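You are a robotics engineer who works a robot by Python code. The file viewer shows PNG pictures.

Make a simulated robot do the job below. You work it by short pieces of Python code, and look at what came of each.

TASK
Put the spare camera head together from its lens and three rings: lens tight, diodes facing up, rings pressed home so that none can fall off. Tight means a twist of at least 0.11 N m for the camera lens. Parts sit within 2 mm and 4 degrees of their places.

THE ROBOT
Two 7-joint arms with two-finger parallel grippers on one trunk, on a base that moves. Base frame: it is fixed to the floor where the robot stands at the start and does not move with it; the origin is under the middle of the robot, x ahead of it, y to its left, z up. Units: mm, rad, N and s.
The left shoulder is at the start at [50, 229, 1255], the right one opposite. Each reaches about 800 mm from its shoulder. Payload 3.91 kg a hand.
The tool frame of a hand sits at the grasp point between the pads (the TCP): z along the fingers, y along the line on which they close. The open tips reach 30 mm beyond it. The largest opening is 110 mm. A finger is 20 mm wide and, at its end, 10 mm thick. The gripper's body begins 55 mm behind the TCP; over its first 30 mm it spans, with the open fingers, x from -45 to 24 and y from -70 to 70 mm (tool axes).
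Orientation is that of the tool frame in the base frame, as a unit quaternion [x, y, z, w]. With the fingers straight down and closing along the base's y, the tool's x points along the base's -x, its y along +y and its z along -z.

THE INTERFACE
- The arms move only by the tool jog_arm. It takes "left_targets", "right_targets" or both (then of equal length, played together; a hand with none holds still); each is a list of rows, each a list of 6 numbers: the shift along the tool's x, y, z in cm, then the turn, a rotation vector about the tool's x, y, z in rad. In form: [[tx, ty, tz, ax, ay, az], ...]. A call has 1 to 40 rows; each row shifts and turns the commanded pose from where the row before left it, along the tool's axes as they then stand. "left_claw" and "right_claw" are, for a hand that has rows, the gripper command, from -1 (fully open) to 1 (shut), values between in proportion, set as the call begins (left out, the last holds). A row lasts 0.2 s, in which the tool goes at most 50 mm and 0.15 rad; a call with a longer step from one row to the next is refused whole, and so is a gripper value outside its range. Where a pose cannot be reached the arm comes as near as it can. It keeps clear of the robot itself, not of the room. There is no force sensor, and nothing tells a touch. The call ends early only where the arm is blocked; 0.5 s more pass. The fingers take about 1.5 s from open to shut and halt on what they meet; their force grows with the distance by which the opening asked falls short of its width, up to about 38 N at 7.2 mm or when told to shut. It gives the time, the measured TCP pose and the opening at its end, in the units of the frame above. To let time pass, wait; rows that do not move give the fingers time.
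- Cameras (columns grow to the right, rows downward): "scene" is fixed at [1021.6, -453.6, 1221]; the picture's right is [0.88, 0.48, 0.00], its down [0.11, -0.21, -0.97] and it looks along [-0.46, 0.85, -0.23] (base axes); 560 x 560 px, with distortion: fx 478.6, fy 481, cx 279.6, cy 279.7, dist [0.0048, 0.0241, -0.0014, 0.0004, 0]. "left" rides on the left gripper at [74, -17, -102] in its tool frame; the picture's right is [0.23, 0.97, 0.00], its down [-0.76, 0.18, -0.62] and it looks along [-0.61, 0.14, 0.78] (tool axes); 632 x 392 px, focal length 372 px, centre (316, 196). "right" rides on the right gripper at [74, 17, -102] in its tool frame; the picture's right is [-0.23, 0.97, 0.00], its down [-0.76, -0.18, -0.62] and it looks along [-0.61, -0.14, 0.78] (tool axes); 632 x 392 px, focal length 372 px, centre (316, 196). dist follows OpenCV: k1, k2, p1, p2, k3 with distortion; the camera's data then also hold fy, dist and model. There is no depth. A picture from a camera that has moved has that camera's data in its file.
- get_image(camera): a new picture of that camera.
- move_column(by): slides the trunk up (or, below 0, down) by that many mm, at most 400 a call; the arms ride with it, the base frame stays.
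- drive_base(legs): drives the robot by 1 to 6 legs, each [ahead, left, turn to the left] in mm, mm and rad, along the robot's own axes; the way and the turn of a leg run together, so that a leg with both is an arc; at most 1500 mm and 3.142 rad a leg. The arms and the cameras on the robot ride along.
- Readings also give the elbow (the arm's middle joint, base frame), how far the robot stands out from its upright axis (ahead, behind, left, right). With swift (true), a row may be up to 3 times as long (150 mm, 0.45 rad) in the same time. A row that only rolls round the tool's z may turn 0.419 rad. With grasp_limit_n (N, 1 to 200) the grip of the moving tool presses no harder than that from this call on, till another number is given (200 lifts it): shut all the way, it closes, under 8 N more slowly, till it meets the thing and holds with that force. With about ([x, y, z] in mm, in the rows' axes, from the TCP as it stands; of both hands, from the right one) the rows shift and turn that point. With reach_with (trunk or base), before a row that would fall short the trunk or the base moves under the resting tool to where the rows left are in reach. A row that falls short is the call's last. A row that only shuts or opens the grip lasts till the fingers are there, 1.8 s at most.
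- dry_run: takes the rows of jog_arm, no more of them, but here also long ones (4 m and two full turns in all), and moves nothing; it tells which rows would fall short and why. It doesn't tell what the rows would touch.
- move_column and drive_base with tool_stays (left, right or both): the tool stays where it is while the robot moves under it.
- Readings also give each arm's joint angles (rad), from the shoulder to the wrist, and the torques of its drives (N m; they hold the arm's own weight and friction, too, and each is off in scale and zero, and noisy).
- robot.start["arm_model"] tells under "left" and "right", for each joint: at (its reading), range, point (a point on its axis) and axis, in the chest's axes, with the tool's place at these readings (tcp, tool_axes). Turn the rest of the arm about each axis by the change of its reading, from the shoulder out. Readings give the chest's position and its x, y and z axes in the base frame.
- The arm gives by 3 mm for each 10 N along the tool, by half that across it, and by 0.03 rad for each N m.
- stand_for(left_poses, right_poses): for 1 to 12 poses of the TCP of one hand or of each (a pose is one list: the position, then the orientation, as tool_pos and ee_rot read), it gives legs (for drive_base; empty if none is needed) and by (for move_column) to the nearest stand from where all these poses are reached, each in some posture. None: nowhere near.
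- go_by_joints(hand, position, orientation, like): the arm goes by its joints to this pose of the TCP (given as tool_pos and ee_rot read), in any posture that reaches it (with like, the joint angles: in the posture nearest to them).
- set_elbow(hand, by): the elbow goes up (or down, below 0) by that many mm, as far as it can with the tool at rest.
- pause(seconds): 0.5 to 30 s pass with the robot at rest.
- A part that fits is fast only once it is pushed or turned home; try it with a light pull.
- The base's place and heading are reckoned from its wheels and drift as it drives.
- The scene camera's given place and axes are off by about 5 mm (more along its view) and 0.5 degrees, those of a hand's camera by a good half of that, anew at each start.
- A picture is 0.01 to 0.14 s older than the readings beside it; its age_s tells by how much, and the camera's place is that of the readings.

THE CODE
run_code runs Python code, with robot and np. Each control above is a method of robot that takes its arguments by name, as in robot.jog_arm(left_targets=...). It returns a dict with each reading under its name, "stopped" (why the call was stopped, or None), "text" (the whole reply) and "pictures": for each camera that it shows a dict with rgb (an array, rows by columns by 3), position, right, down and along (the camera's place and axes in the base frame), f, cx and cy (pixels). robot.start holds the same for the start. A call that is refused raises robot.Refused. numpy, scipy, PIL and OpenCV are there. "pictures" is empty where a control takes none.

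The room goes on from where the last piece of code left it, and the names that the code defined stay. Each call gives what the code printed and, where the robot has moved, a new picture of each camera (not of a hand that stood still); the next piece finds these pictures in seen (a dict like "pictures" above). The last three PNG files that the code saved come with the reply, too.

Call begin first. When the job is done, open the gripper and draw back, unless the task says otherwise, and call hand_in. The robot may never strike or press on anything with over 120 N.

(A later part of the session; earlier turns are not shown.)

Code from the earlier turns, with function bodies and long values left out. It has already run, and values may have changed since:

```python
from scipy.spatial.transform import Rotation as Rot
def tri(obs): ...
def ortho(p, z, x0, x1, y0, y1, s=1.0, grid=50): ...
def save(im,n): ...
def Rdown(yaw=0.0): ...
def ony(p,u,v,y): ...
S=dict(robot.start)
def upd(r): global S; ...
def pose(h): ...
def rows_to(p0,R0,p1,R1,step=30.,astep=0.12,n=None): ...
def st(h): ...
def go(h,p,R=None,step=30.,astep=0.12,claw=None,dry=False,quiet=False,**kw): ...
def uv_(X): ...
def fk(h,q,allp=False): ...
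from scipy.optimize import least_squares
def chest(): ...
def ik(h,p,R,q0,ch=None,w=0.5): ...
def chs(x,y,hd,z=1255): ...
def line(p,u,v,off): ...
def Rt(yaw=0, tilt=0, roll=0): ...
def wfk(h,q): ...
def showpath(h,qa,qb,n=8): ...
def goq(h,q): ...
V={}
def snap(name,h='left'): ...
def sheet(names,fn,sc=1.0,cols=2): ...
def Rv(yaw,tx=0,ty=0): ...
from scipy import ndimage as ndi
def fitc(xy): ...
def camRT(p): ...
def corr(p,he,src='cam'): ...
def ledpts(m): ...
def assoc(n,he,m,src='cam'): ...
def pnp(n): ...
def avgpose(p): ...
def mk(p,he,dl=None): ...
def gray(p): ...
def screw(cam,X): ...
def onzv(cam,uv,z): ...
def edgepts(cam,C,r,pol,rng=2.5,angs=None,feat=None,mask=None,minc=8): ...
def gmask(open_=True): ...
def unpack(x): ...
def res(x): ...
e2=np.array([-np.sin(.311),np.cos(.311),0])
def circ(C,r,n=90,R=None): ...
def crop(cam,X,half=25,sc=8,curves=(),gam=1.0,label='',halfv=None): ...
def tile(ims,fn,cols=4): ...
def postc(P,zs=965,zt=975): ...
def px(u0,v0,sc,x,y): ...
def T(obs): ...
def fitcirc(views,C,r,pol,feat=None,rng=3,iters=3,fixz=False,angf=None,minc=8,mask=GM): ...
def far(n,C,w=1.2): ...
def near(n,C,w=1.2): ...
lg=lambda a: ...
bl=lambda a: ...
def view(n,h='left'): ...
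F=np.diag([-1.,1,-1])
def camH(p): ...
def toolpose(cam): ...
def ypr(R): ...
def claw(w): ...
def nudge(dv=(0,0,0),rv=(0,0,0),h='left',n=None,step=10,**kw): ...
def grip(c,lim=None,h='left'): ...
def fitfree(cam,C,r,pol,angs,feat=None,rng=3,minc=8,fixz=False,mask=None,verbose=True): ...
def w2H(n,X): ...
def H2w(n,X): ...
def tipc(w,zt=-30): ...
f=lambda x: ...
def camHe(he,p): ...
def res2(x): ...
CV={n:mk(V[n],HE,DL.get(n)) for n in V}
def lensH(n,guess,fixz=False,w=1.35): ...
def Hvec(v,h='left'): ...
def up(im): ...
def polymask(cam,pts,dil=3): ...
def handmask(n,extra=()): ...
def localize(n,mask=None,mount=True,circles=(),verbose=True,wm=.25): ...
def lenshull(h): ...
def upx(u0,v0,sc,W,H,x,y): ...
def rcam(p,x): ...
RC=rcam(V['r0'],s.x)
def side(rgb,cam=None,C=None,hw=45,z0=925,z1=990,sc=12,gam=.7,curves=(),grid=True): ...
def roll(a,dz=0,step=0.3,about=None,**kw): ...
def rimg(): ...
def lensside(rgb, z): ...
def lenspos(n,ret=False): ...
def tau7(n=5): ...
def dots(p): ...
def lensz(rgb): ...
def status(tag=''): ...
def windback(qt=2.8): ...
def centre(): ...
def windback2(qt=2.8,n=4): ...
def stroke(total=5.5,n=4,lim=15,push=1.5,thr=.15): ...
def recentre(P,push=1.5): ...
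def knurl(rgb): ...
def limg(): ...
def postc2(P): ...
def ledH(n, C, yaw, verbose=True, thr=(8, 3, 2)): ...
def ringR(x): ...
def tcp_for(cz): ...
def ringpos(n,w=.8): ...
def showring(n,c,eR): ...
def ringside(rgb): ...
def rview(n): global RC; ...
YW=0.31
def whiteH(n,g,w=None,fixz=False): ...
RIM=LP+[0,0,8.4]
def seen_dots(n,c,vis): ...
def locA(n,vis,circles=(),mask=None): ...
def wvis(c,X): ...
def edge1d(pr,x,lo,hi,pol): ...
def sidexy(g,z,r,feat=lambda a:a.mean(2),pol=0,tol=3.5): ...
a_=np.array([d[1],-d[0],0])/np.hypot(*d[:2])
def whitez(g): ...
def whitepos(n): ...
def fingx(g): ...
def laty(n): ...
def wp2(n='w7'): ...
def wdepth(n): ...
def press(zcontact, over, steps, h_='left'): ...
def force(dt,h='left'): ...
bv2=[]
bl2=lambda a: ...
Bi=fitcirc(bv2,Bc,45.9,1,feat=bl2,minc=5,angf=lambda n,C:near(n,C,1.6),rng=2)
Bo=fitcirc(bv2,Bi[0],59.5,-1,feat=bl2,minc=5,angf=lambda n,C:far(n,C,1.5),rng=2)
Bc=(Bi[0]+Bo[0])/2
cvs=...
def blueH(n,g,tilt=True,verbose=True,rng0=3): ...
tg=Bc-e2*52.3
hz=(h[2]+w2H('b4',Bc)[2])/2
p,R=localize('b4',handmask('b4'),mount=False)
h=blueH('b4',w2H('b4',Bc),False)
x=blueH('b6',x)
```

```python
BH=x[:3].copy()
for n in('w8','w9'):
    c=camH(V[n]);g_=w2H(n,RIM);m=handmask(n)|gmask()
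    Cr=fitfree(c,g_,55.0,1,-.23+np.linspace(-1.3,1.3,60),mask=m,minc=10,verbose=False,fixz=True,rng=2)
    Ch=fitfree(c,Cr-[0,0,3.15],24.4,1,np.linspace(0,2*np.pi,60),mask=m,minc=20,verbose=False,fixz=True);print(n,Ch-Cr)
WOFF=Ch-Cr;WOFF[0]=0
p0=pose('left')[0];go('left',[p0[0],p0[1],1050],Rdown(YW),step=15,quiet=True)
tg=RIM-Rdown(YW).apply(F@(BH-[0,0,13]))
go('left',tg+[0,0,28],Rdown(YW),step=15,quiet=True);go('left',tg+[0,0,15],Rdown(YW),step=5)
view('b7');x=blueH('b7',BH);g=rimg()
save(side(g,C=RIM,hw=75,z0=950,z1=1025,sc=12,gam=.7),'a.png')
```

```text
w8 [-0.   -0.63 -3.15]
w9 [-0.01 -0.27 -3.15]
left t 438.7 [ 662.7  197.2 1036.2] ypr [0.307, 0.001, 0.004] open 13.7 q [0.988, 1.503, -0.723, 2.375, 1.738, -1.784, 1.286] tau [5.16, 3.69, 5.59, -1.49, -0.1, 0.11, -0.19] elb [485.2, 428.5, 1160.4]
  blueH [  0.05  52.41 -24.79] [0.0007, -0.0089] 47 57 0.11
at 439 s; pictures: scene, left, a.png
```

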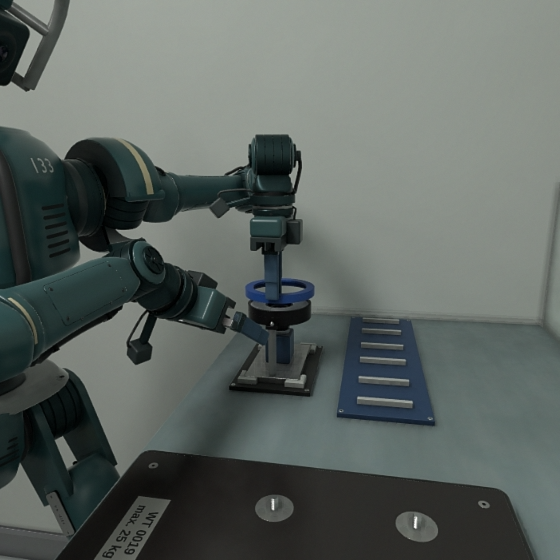

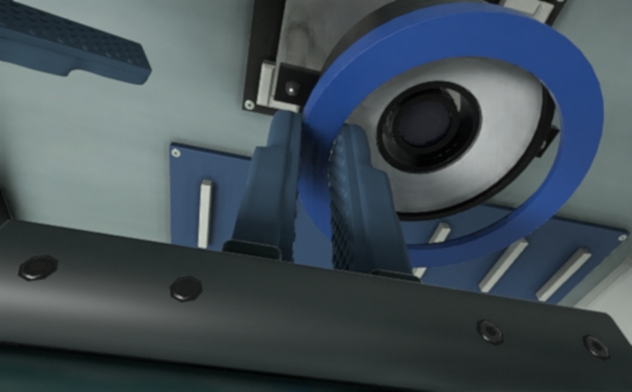

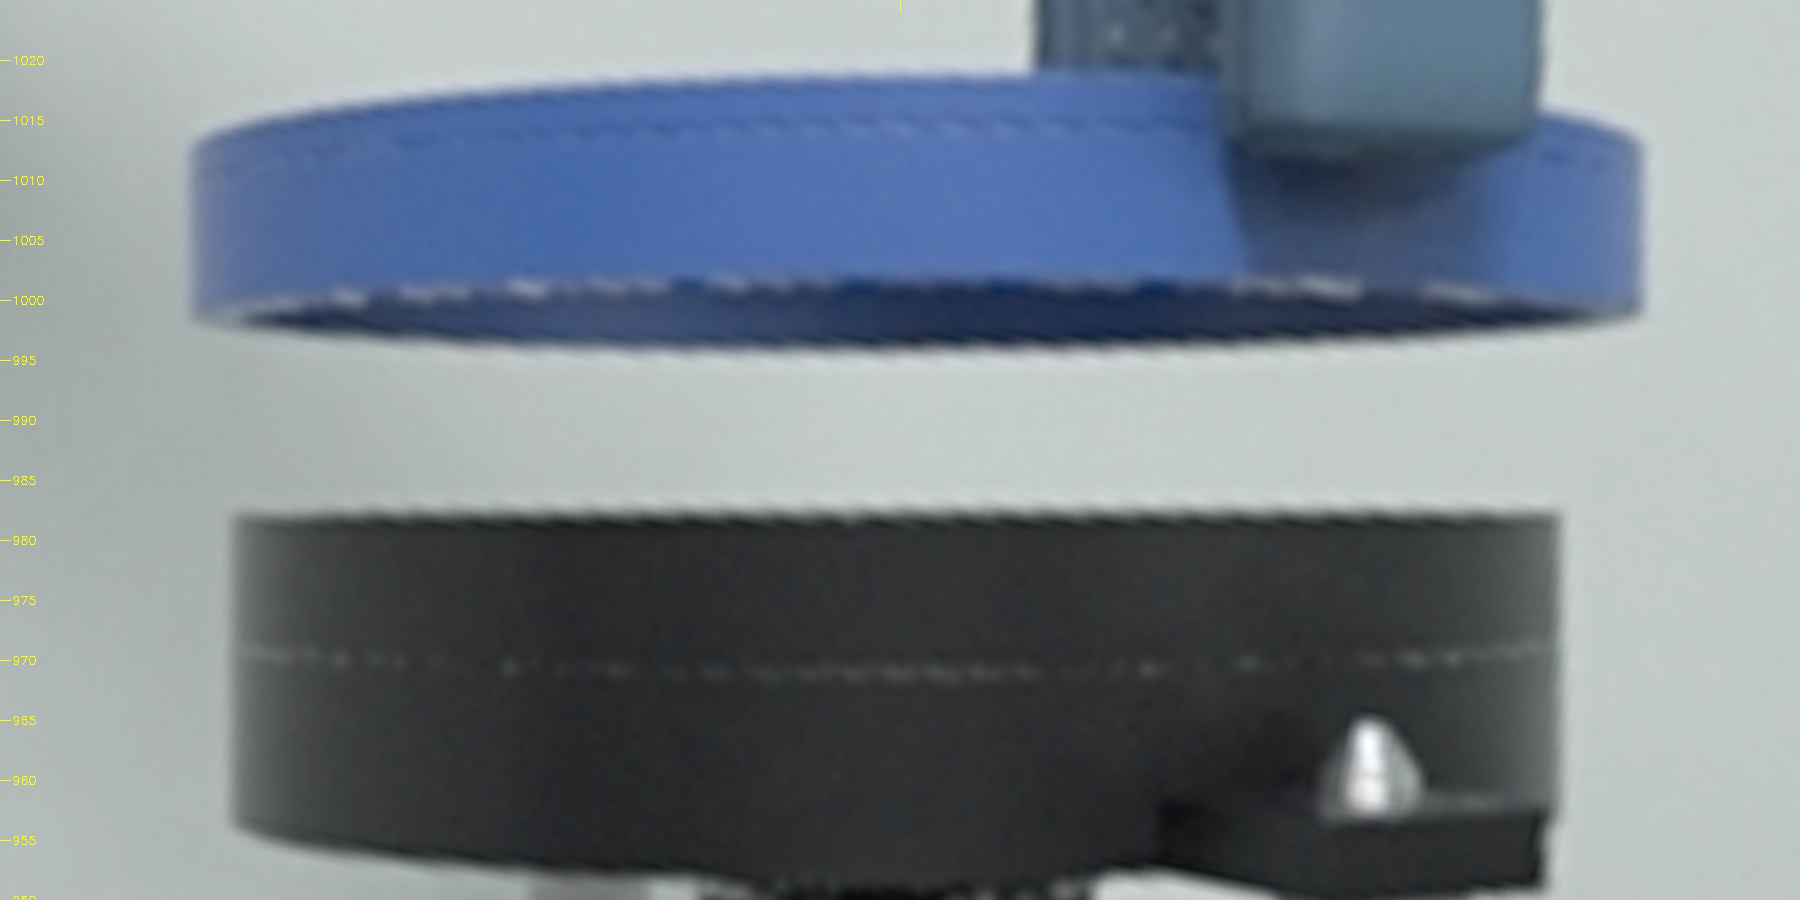

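```python
def zedge(g,x0,lo,hi,pol,feat=lambda a:a.mean(2),hw=1.5):
    im=feat(side(g,C=RIM,hw=70,z0=lo,z1=hi,sc=12,gam=1,grid=False).astype(float))[:,int((70+x0-hw)*12):int((70+x0+hw)*12)].mean(1)
    d=ndi.gaussian_filter1d(im,4,order=1)*pol;return hi-d.argmax()/12
Dc=np.hypot(*(RIM-RC['position'])[:2]);zc0=RC['position'][2]
def bluetop(g,x0):
    z=zedge(g,x0,975,1025,1,lambda a:a[...,2]-a[...,0]);dep=Dc-np.sqrt(59.8**2-(x0*.82)**2);return zc0+(z-zc0)*dep/Dc
RZ=np.mean([zedge(g,x0,975,990,-1) for x0 in(-40,0,30)]);print(RZ,[bluetop(g,x0) for x0 in(-45,-20,5)])
def bp(n='b8'):
    view(n);g=rimg();V[n]['side']=g;zt=np.mean([bluetop(g,x0) for x0 in(-45,-20,5)]);gap=zt-13-RZ
    sl=sidexy(g,966,55.5,pol=-1);sb=sidexy(g,zt-5,60.5,feat=lambda a:a[...,2]-a[...,0],pol=1,tol=4)
    c=camH(V[n]);zw=BH[2]-13-gap-3.15;g_=w2H(n,RIM);g_[2]=zw
    Ch=fitfree(c,g_,24.4,1,np.linspace(0,2*np.pi,72),mask=handmask(n),minc=12,verbose=False,fixz=True,rng=3)
    e=(BH-Ch+[0,-.4,0])[:2];ew=Hvec([e[0],e[1],0]);sx=sb[0]-sl[0]
    f_=ew+a_*(sx-ew@a_)*.7
    print('  gap',round(gap,2),'side x',round(sx,2),'left cam',ew[:2],'(x',round(ew@a_,2),') fused',f_[:2],'tau',S['left_joint torques'],pose('left')[0]);return np.r_[f_[:2],gap]
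b=bp();R=toolpose(CV['b8'])[1];print(ypr(R))
nudge([-b[0],-b[1],7-b[2]],step=3);b=bp()
nudge([-.7*b[0],-.7*b[1],3-b[2]],step=2);b=bp()
for i in range(4):
    if np.hypot(*b[:2])<.4 and b[2]<2:break
    nudge([-.45*b[0],-.45*b[1],.7*(1.3-b[2])],step=1);b=bp()
x=blueH('b8',BH)
save(side(V['b8']['side'],C=RIM,hw=75,z0=960,z1=1010,sc=12,gam=.7),'a.png')
```

```text
982.3611111111112 [np.float64(1010.4687807211877), np.float64(1010.758352580993), np.float64(1010.8673370522558)]
  gap 15.34 side x 1.62 left cam [ 1.73 -1.3 ] (x 1.94 ) fused [ 1.52 -1.26] tau [5.32, 3.05, 5.35, -2.09, -0.08, 0.02, -0.14] [ 662.6  197.3 1036.4]
[0.31 0.   0.  ]
  gap 7.02 side x -0.92 left cam [-0.53 -0.31] (x -0.47 ) fused [-0.84 -0.25] tau [5.56, 3.04, 5.31, -2.22, -0.1, 0.02, -0.13] [ 660.1  197.7 1029.1]
  gap 3.33 side x 0.92 left cam [ 1.15 -1.13] (x 1.33 ) fused [ 0.86 -1.07] tau [5.12, 3.3, 5.51, -1.98, -0.03, 0.05, -0.17] [ 662.9  197.4 1025.3]
  gap 2.18 side x -0.54 left cam [0.13 1.17] (x -0.08 ) fused [-0.19  1.23] tau [5.06, 3.06, 5.52, -1.81, -0.09, 0.03, -0.15] [ 661.1  199.6 1023.9]
  gap 1.76 side x -0.33 left cam [-0.04 -0.44] (x 0.04 ) fused [-0.3  -0.39] tau [4.64, 3.99, 5.33, -1.5, -0.14, 0.09, -0.18] [ 660.2  198.1 1023.9]
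  gap 1.64 side x -0.25 left cam [ 0.01 -0.42] (x 0.09 ) fused [-0.22 -0.38] tau [5.15, 3.08, 5.29, -1.98, -0.06, 0.03, -0.15] [ 660.3  198.1 1024. ]
  gap 1.64 side x -0.33 left cam [-0.01 -0.49] (x 0.07 ) fused [-0.3  -0.44] tau [4.9, 3.57, 5.29, -2.01, -0.08, 0.03, -0.16] [ 660.3  198.1 1024. ]
  blueH [ -0.18  52.2  -24.16] [-0.0047, -0.0024] 47 57 0.09
at 447 s; pictures: scene, left, a.png
```

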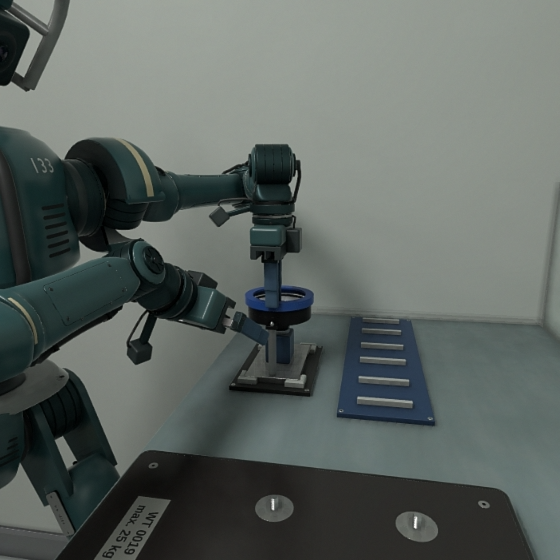

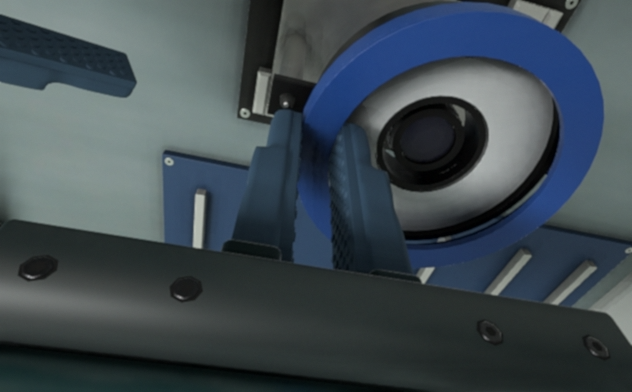

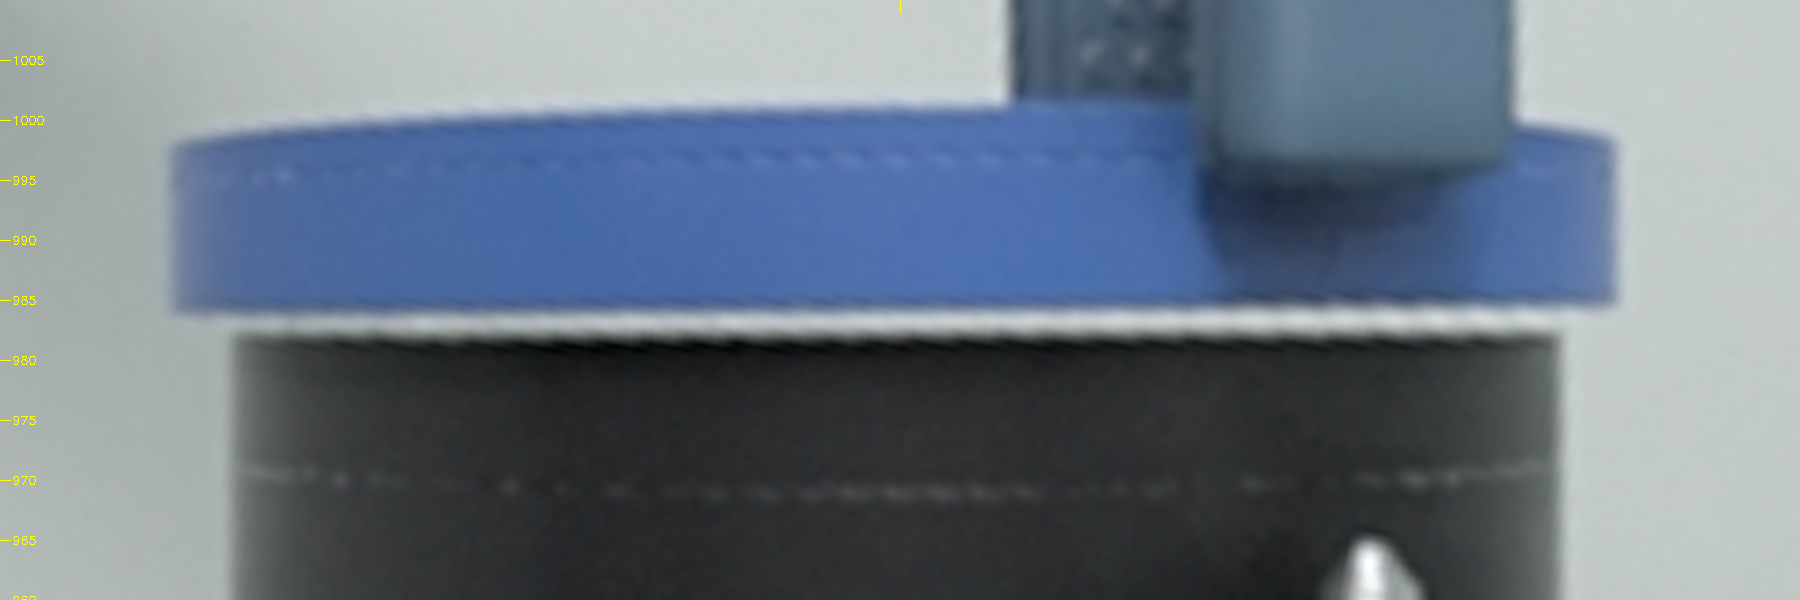

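```python
ims=[];t0=np.array(tau7(2))
for i in range(4):
    nudge([0,0,-1.2],step=.6);b=bp();x=blueH('b8',BH);Fz=force(np.array(S['left_joint torques'])-t0);print('   F',Fz)
    ims.append(side(V['b8']['side'],C=RIM,hw=75,z0=968,z1=1005,sc=12,gam=.7))
    if Fz[2]>4 or abs(x[3])>.02 or abs(x[4])>.02:break
tile(ims,'a.png',1)
```

```text
gap 0.45 side x 0.54 left cam [ 0.69 -1.49] (x 0.95 ) fused [ 0.41 -1.44] tau [5.28, 3.98, 5.47, -1.86, -0.11, 0.06, -0.12] [ 661.7  196.6 1021.5]
  blueH [ -0.11  52.38 -24.46] [-0.0023, -0.0031] 46 57 0.1
   F [ 0.3 -0.8 -1.3]
  gap -1.28 side x 0.29 left cam [ 0.66 -0.54] (x 0.75 ) fused [ 0.35 -0.48] tau [5.01, 3.47, 5.54, -2.06, -0.07, 0.03, -0.16] [ 662.2  198.  1019.4]
  blueH [ -0.16  52.33 -24.39] [-0.0018, -0.0011] 51 57 0.07
   F [-0.6 -0.  -0.1]
  gap -2.38 side x 0.29 left cam [ 0.63 -0.56] (x 0.72 ) fused [ 0.33 -0.51] tau [4.95, 3.86, 5.43, -1.81, -0.07, 0.04, -0.15] [ 661.2  197.6 1018.4]
  blueH [ -0.1   52.44 -24.63] [0.0008, -0.0] 43 57 0.09
   F [ 0.4 -0.6 -0.5]
  gap -3.42 side x 0.25 left cam [ 0.67 -0.01] (x 0.66 ) fused [0.39 0.04] tau [5.33, 3.32, 5.7, -1.87, -0.06, 0.04, -0.15] [ 662.4  199.3 1018. ]
  blueH [ -0.19  52.25 -24.27] [-0.0038, -0.0009] 48 57 0.09
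   F [-0.4  0.6 -1.2]
at 453 s; pictures: scene, left, a.png
```

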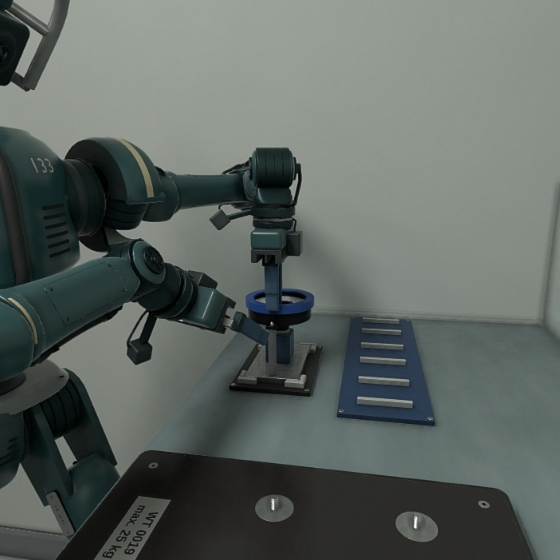

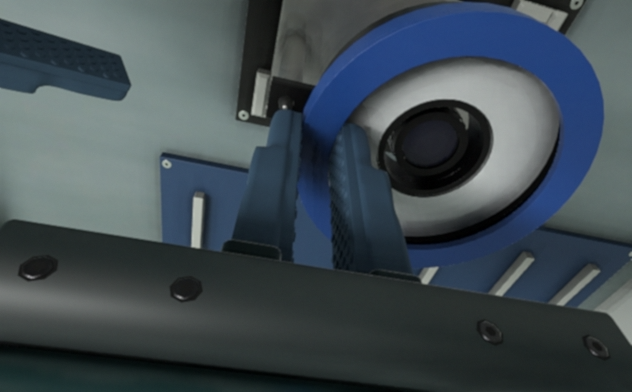

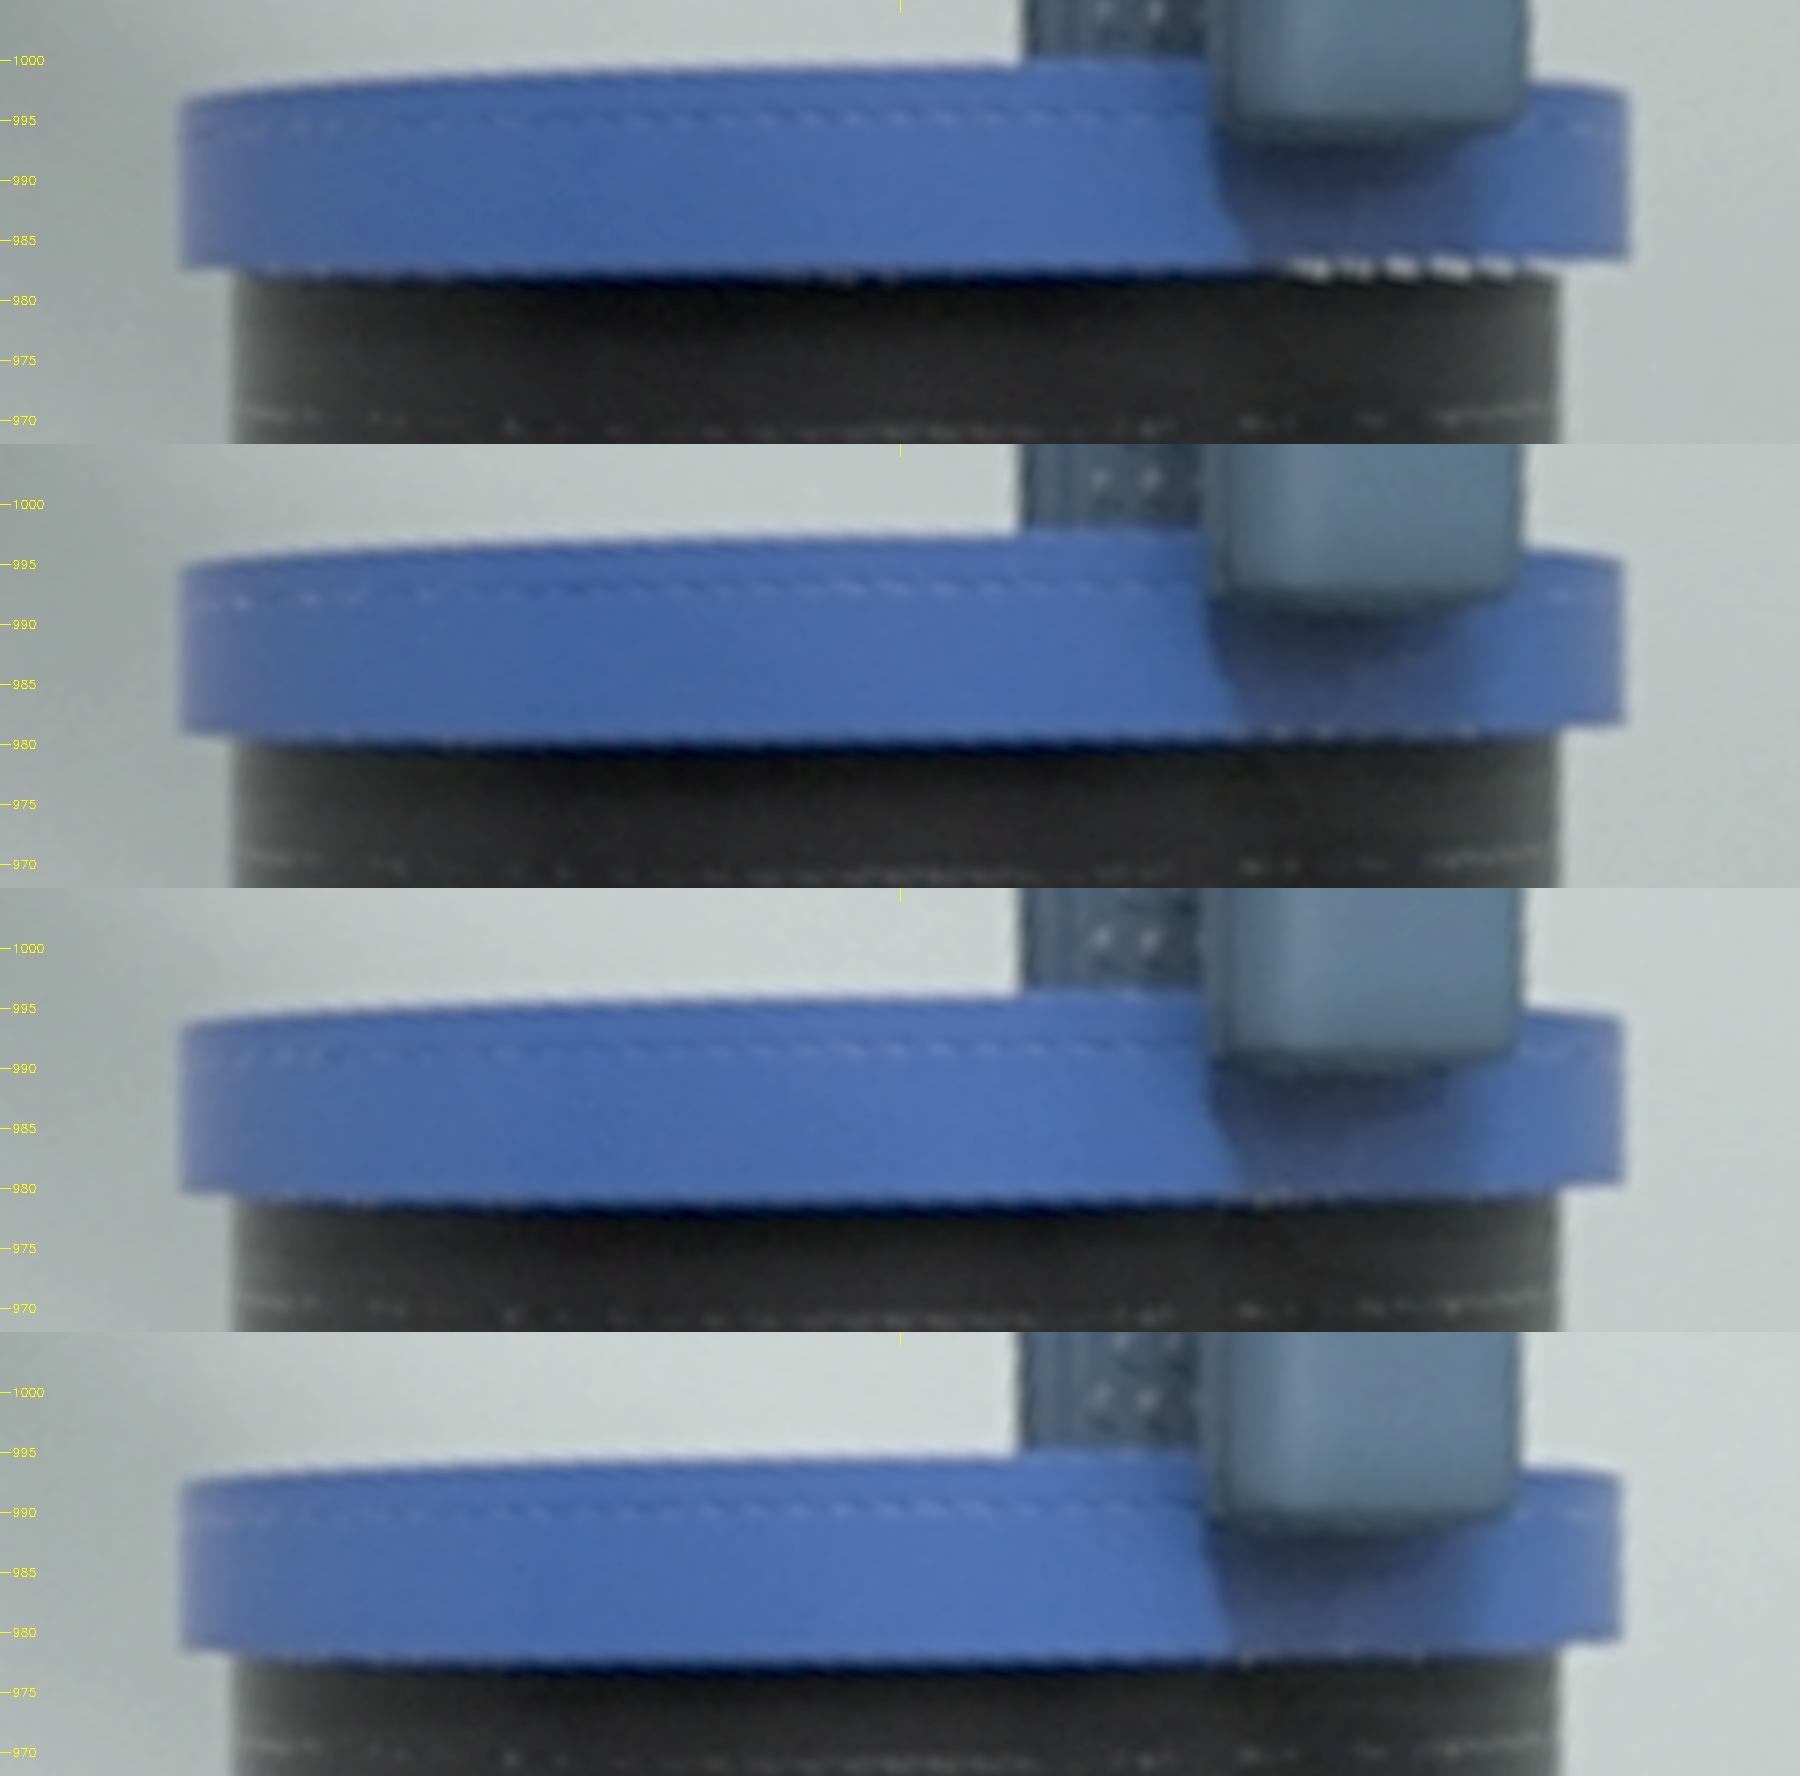

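```python
ims=[]
for i in range(6):
    nudge([0,0,-1.4],step=.7);b=bp();x=blueH('b8',BH);Fz=force(np.array(S['left_joint torques'])-t0);print('   F',Fz)
    ims.append(side(V['b8']['side'],C=RIM,hw=75,z0=960,z1=997,sc=12,gam=.7))
    if Fz[2]>3.5 or abs(x[3])>.02 or abs(x[4])>.02:break
tile(ims[-3:],'a.png',1)
```

```text
gap -5.63 side x 0.21 left cam [ 0.68 -0.17] (x 0.7 ) fused [ 0.34 -0.11] tau [5.22, 3.95, 5.74, -1.93, -0.07, -0.01, -0.16] [ 661.9  199.  1015.2]
  blueH [ -0.16  52.32 -24.39] [-0.0031, -0.0032] 52 57 0.09
   F [ 0.3 -0.8 -1.7]
  gap -6.74 side x 0.33 left cam [ 0.66 -0.18] (x 0.68 ) fused [ 0.42 -0.14] tau [5.01, 4.08, 5.68, -1.84, -0.06, 0.01, -0.15] [ 661.5  198.5 1013.5]
  blueH [ -0.22  52.2  -24.19] [-0.0046, -0.0021] 50 56 0.1
   F [ 0.6 -1.  -1.4]
  gap -7.8 side x 0.29 left cam [ 0.67 -0.21] (x 0.7 ) fused [ 0.39 -0.16] tau [5.14, 3.91, 5.68, -1.89, -0.06, 0.03, -0.12] [ 662.6  198.2 1014.1]
  blueH [ -0.17  52.31 -24.41] [-0.0022, -0.003] 54 57 0.09
   F [ 0.3 -0.7 -1.4]
  gap -9.42 side x 0.46 left cam [ 0.83 -0.21] (x 0.86 ) fused [ 0.56 -0.16] tau [5.03, 3.36, 5.54, -1.77, -0.06, 0.03, -0.17] [ 662.6  199.4 1012.2]
  blueH [ -0.27  52.2  -24.18] [-0.0042, -0.0032] 50 56 0.1
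   F [-0.1  0.5 -0.4]
  gap -9.68 side x -0.21 left cam [ 0.13 -0.78] (x 0.27 ) fused [-0.2  -0.72] tau [4.75, 4.02, 5.42, -1.82, -0.11, 0.06, -0.17] [ 660.6  198.5 1011.3]
  blueH [ -0.32  52.1  -23.77] [-0.0023, -0.0002] 54 57 0.09
   F [ 0.5 -1.  -0.2]
  gap -9.74 side x -0.17 left cam [ 0.13 -0.74] (x 0.26 ) fused [-0.16 -0.68] tau [3.83, 3.4, 4.11, -1.77, -0.11, 0.08, -0.13] [ 660.6  198.4 1011.3]
  blueH [ -0.17  52.43 -24.36] [0.0033, -0.0004] 53 57 0.1
   F [-0.2 -0.4  5. ]
at 460 s; pictures: scene, left, a.png
```

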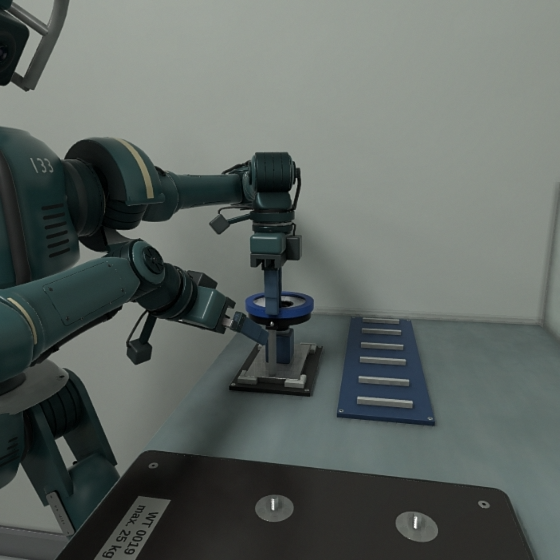

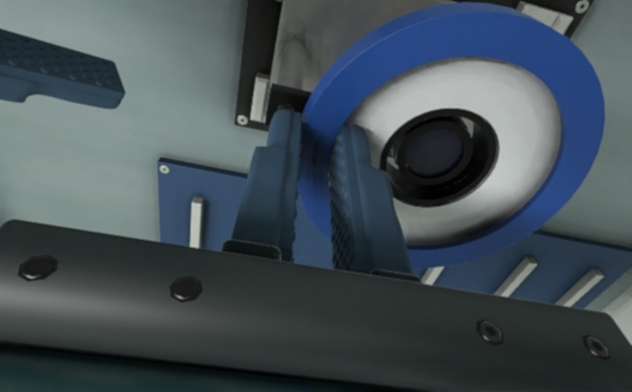

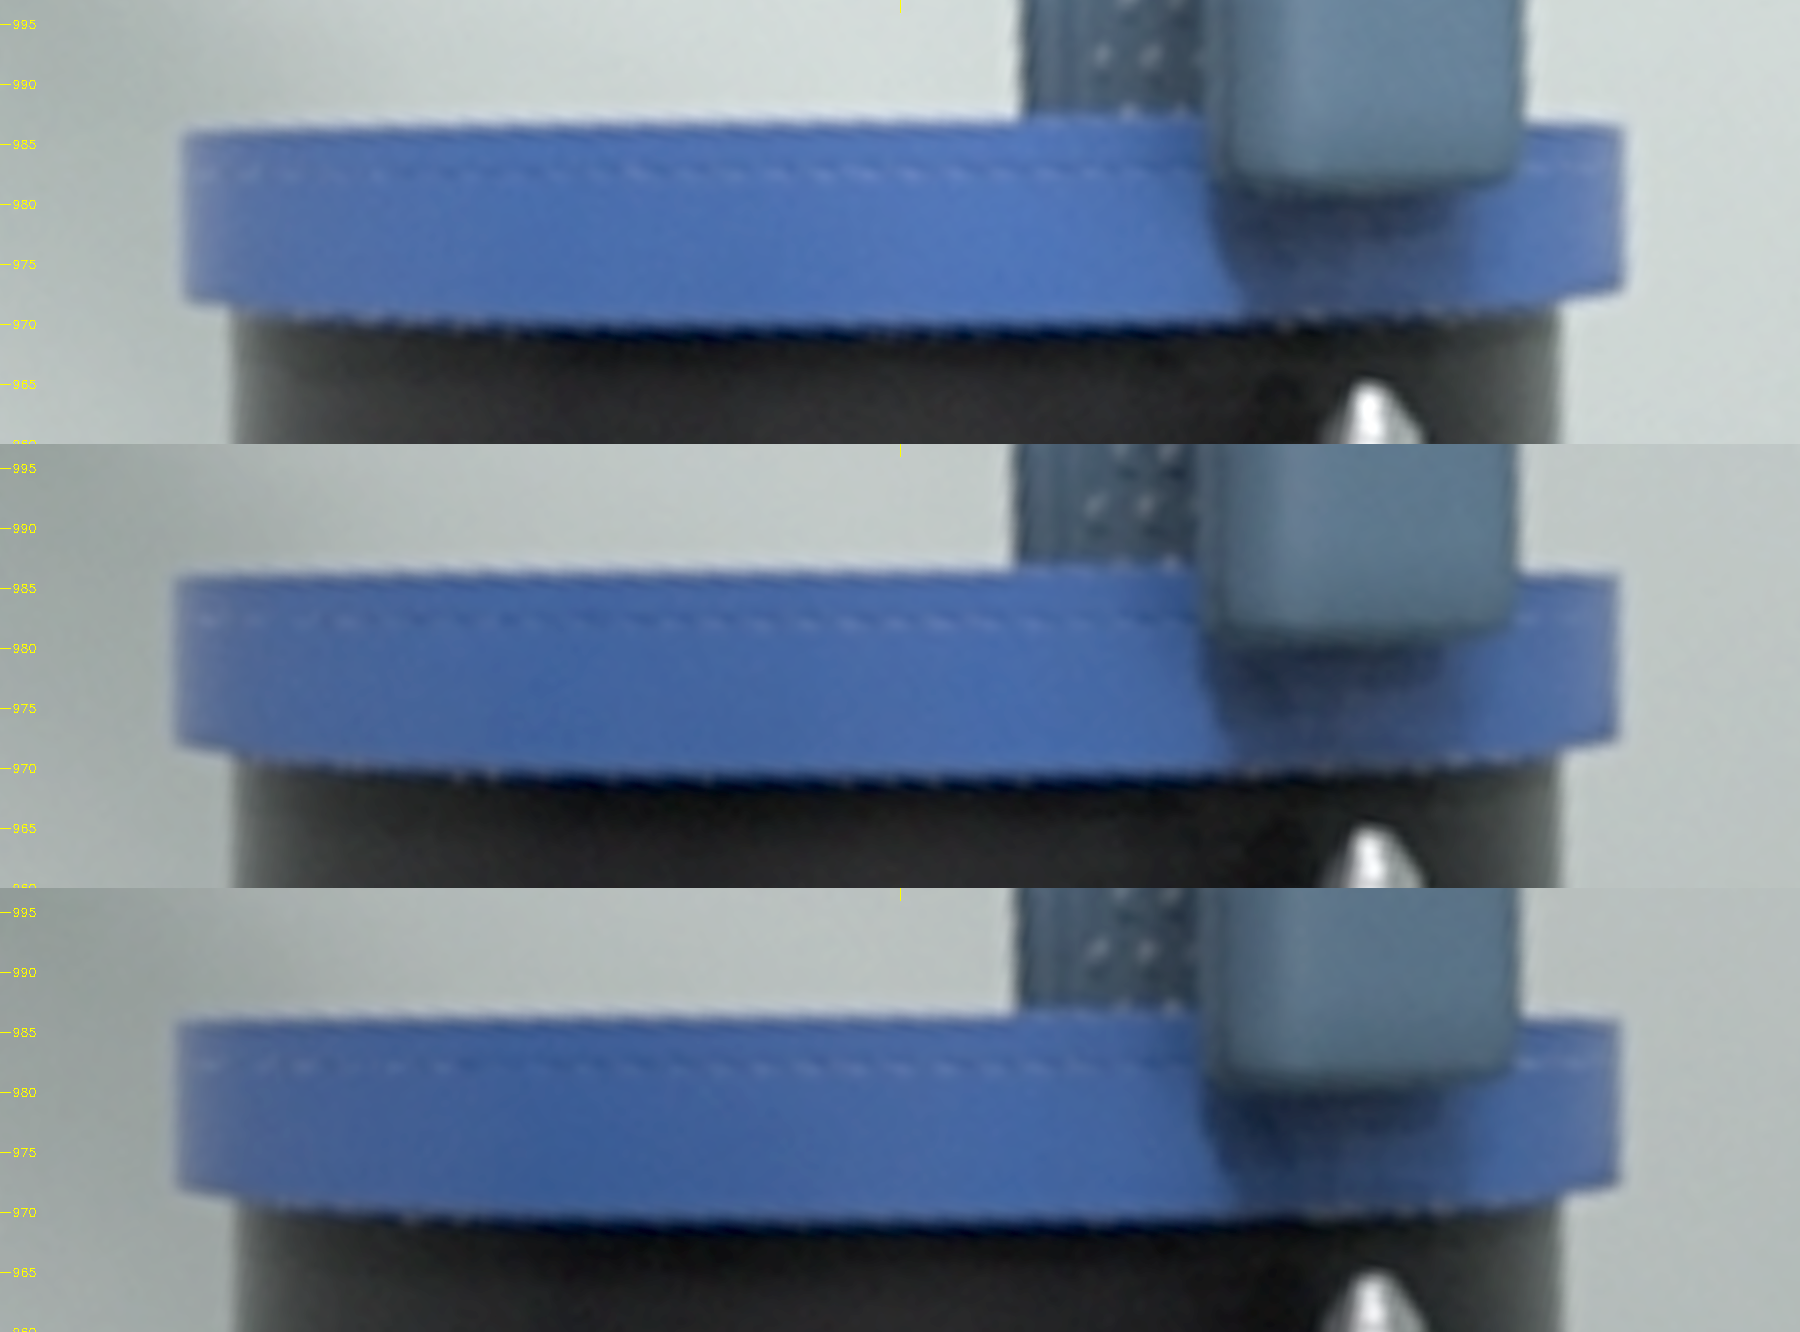

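```python
nudge([0,0,1.5]);print(grip(claw(26)));nudge([0,0,22],step=5)
go('left',RIM+[0,0,50],Rdown(YW),claw=claw(96),step=12);upd(robot.pause(seconds=1.));view('b9');x=blueH('b9',w2H('b9',RIM+[0,0,3]),False)
nudge(Hvec([.8*x[0],.8*x[1],0]))
def capz(g):return [round(bluetop(g,x0)-RZ,2) for x0 in(-50,-45,-5,5,52)]
print('before',capz(rimg()))
def press2(zcontact,steps):
    z=pose('left')[0][2];nudge([0,0,zcontact+2-z],step=5);upd(robot.pause(seconds=.5));zc=zcontact+2;t0=np.array(tau7(2));print('  start',pose('left')[0]);ims=[]
    for dz in steps:
        r=nudge([0,0,-dz],step=1.);zc-=dz;upd(robot.pause(seconds=.5));t=np.array(S['left_joint torques']);g=rimg()
        print('  cmd',round(zc,1),'at',pose('left')[0],'lag',round(pose('left')[0][2]-zc,1),'F',force(t-t0),'cap',np.array(capz(g)));ims.append(side(g,C=RIM,hw=75,z0=945,z1=997,sc=12,gam=.7))
        if r['stopped']:break
    return zc,ims
zc,ims=press2(RIM[2]+3.2+29.3,[3,3,3,3,2.5])
nudge([0,0,1045-zc],step=4);upd(robot.pause(seconds=.5));g=rimg();print('after',np.array(capz(g)))
tile([ims[0],ims[-1],side(g,C=RIM,hw=75,z0=945,z1=997,sc=12,gam=.7)],'a.png',1)
```

```text
25.4
left t 464.3 [ 644.2  246.5 1031.1] ypr [0.313, -0.001, -0.006] open 96.5 q [1.025, 1.791, -0.859, 2.374, 1.778, -1.606, 1.045] tau [3.25, 3.78, 5.15, -2.26, -0.11, 0.13, -0.2] elb [407.9, 431.3, 1206.1]
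  blueH [  1.19   1.07 -44.85] [0.0, 0.0] 67 90 0.1
before [np.float64(3.39), np.float64(3.41), np.float64(3.39), np.float64(3.33), np.float64(3.4)]
  start [ 643.   249.8 1019.2]
  cmd 1015.2 at [ 643.   249.4 1017.1] lag 1.9 F [-0.3 -0.   4.8] cap [3.32 3.34 3.26 3.33 3.33]
  cmd 1012.2 at [ 642.9  249.4 1017. ] lag 4.8 F [-0.5 -0.3 10.5] cap [3.18 3.21 3.13 3.2  3.26]
  cmd 1009.2 at [ 642.9  249.4 1017. ] lag 7.8 F [-0.3 -0.4 17.7] cap [2.9  2.93 2.87 2.94 2.98]
  cmd 1006.2 at [ 642.9  249.3 1016.9] lag 10.7 F [-4.   1.3 25.7] cap [2.69 2.66 2.62 2.62 2.7 ]
  cmd 1003.7 at [ 642.9  249.3 1016.9] lag 13.2 F [-4.5  1.6 30.5] cap [2.41 2.52 2.42 2.49 2.42]
after [3.25 3.21 3.13 3.2  3.26]
at 478 s; pictures: scene, left, a.png
```

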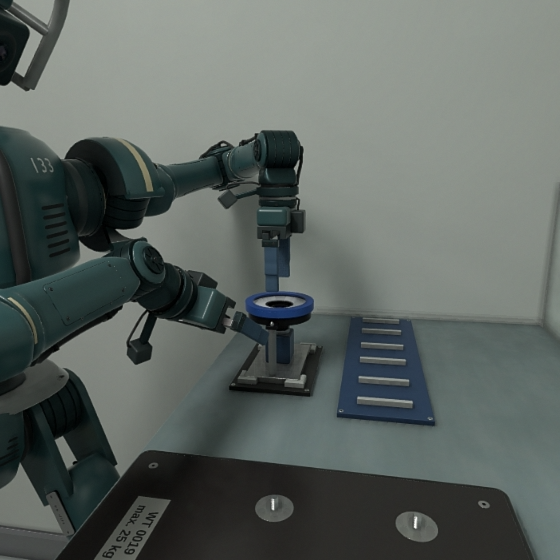

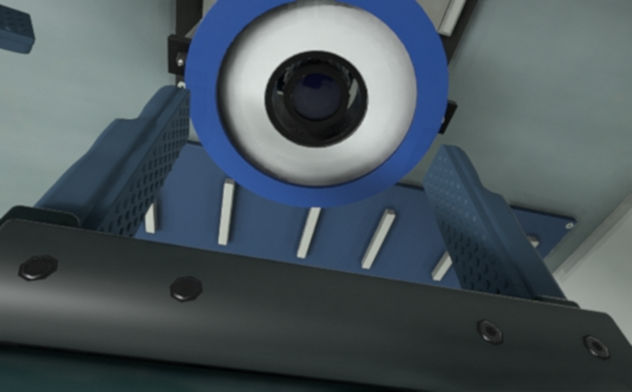

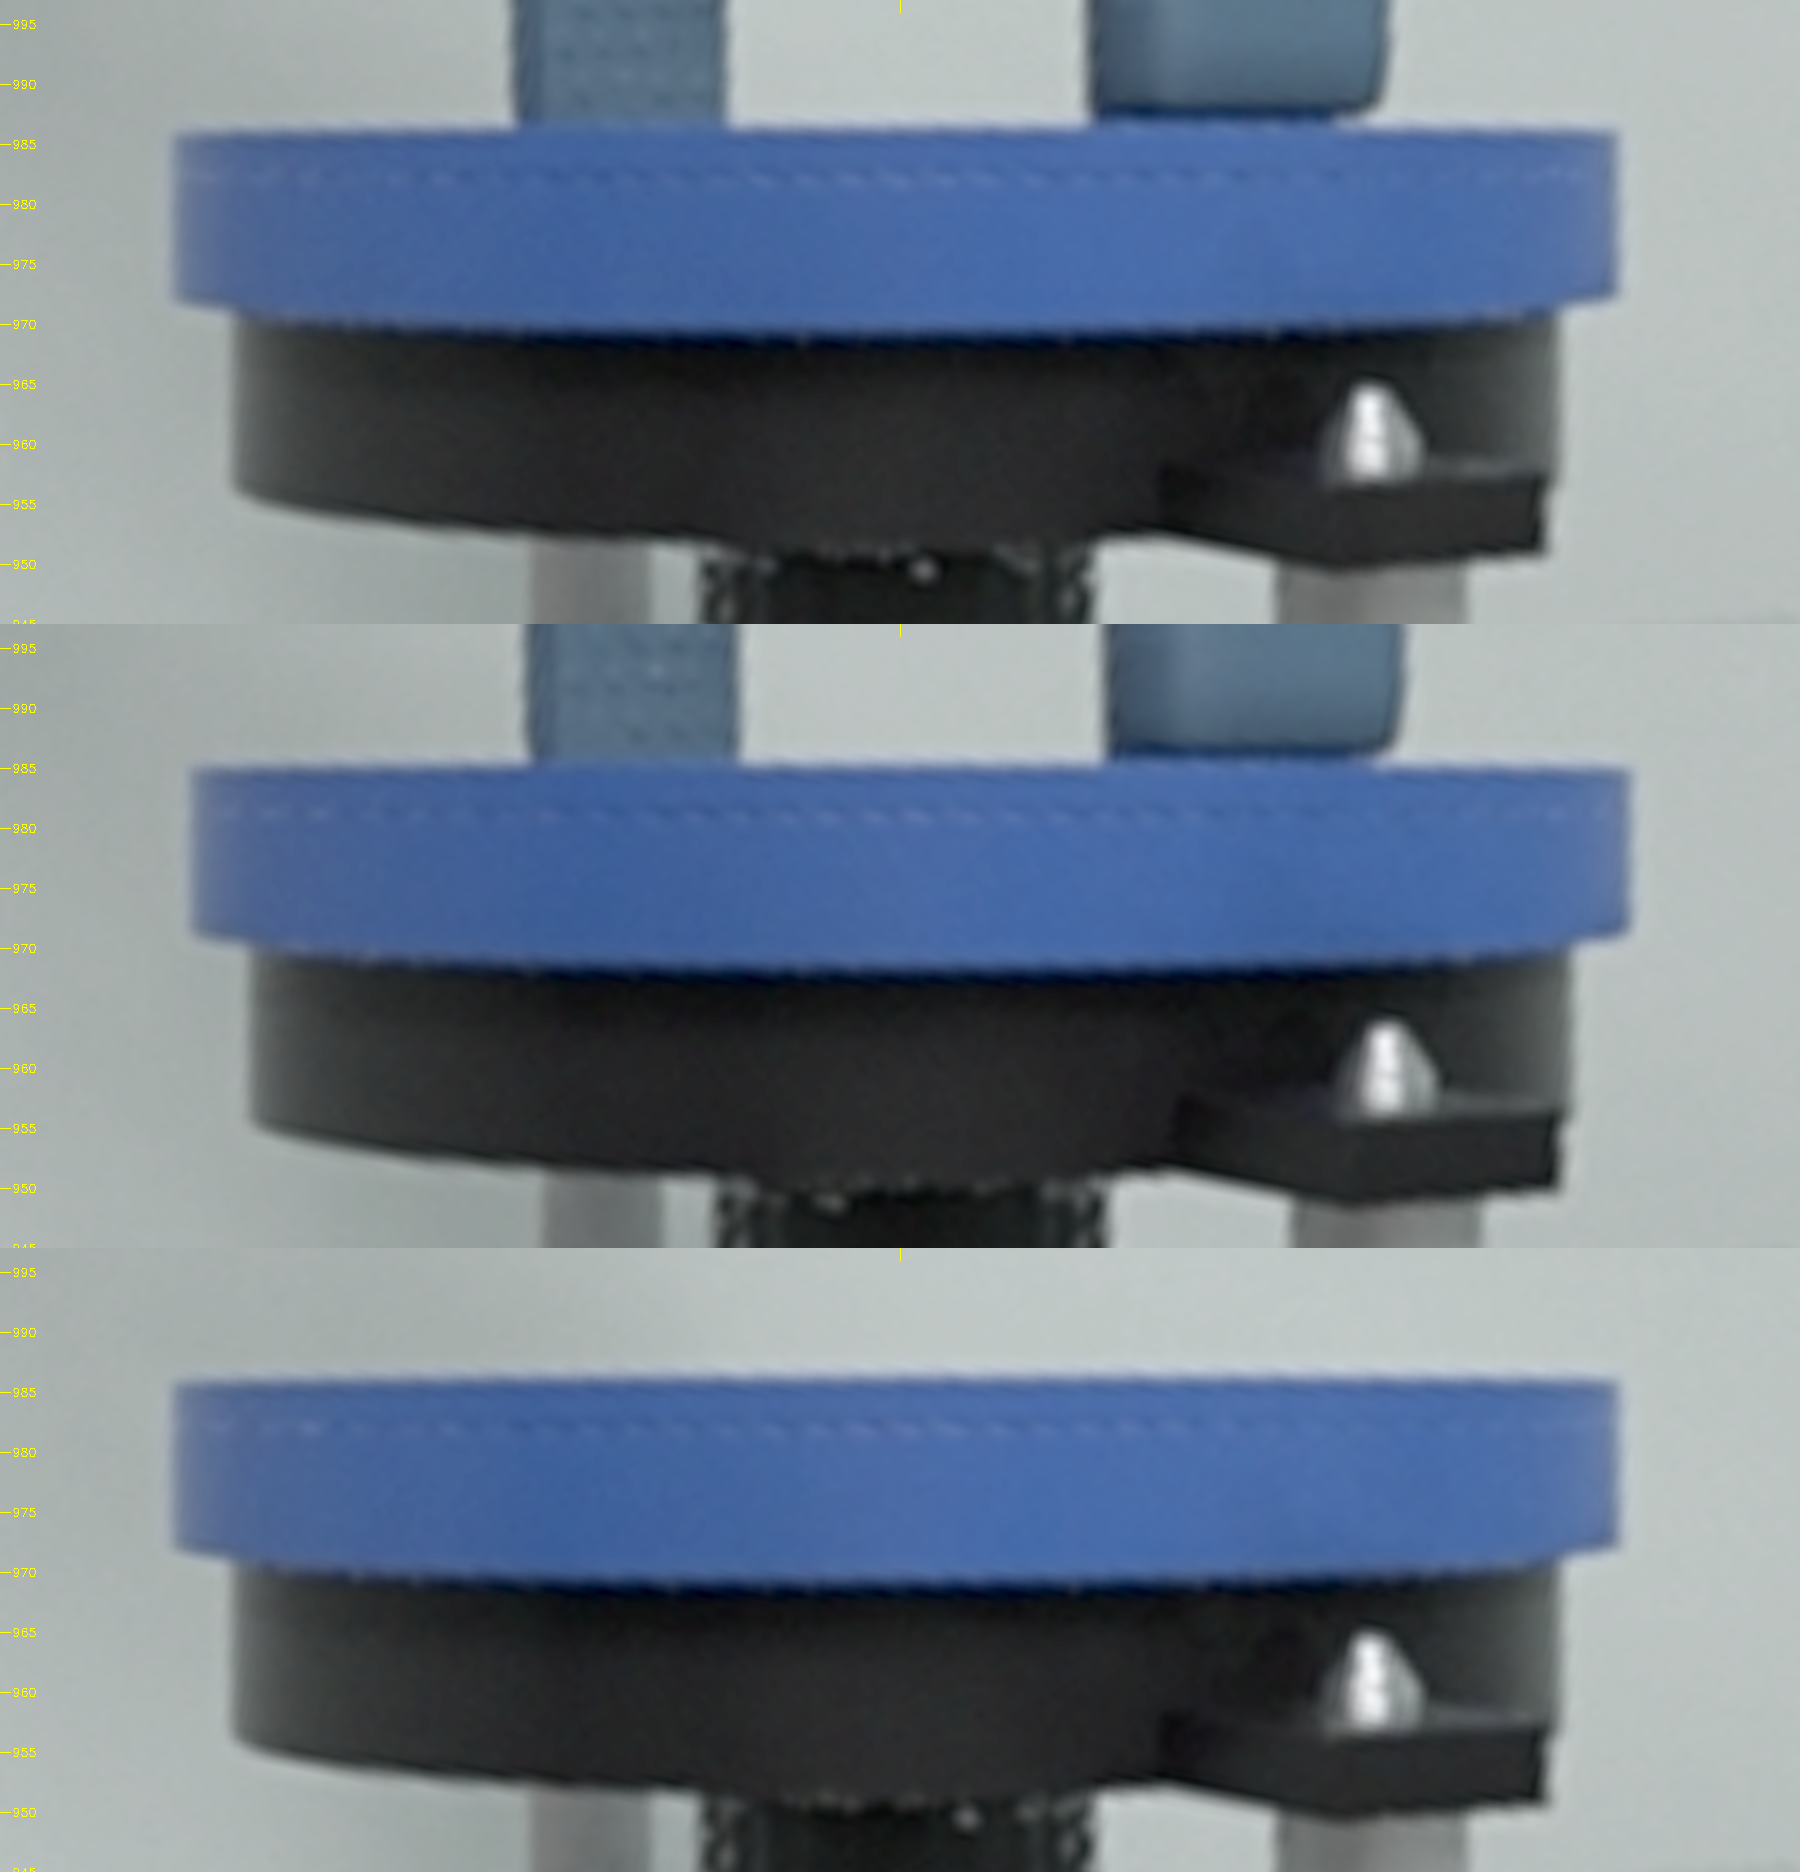

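```python
CAP=RIM+[0,0,3.2]
go('left',CAP-e2*52.3+[0,0,45],Rdown(YW),claw=claw(30),step=12);upd(robot.pause(seconds=1.2));view('b9');x=blueH('b9',w2H('b9',CAP),False)
nudge(Hvec([.7*x[0],.7*(x[1]-52.3),0])+[0,0,x[2]+25.2],step=3);view('b9');x=blueH('b9',w2H('b9',CAP),False)
if abs(x[1]-52.3)>.8:
    nudge(Hvec([0,.5*(x[1]-52.3),0]));view('b9');x=blueH('b9',w2H('b9',CAP),False)
print('opening',grip(1,24));t0=np.array(tau7(2))
def both(g):return side(g,C=RIM,hw=75,z0=915,z1=1000,sc=6,gam=.7)
ims=[both(rimg())]
for i in range(3):
    nudge([0,0,1.4],step=.7);upd(robot.pause(seconds=.5));g=rimg();ims.append(both(g))
    print(pose('left')[0],'F',force(np.array(S['left_joint torques'])-t0),'cap',np.array(capz(g)),'LED bottom',zedge(g,-40,945,962,1),zedge(g,50,945,962,1))
tile(ims,'a.png',2)
```

```text
left t 479.6 [ 660.4  198.2 1031.4] ypr [0.307, -0.001, 0.006] open 56.1 q [1.002, 1.527, -0.764, 2.388, 1.726, -1.754, 1.274] tau [4.94, 3.65, 5.29, -1.94, 0.02, 0.05, -0.12] elb [478.7, 431.7, 1166.2]
  blueH [  0.61  50.81 -44.84] [0.0, 0.0] 52 86 0.12
  blueH [ -2.01  52.07 -25.42] [0.0, 0.0] 56 82 0.11
opening 14.0
[ 662.6  198.5 1011.4] F [-0.5  0.2 -2.7] cap [ 3.46  3.34  3.39  3.33 -0.26] LED bottom 953.0 950.4166666666666
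[ 662.5  198.  1015. ] F [-0.5  0.1  0.2] cap [6.32 6.3  6.38 6.44 2.84] LED bottom 953.0833333333334 950.5
[ 662.2  197.6 1015.3] F [-1.1  0.7  0.5] cap [7.09 7.13 7.22 7.16 3.47] LED bottom 953.0 950.4166666666666
at 490 s; pictures: scene, left, a.png
```

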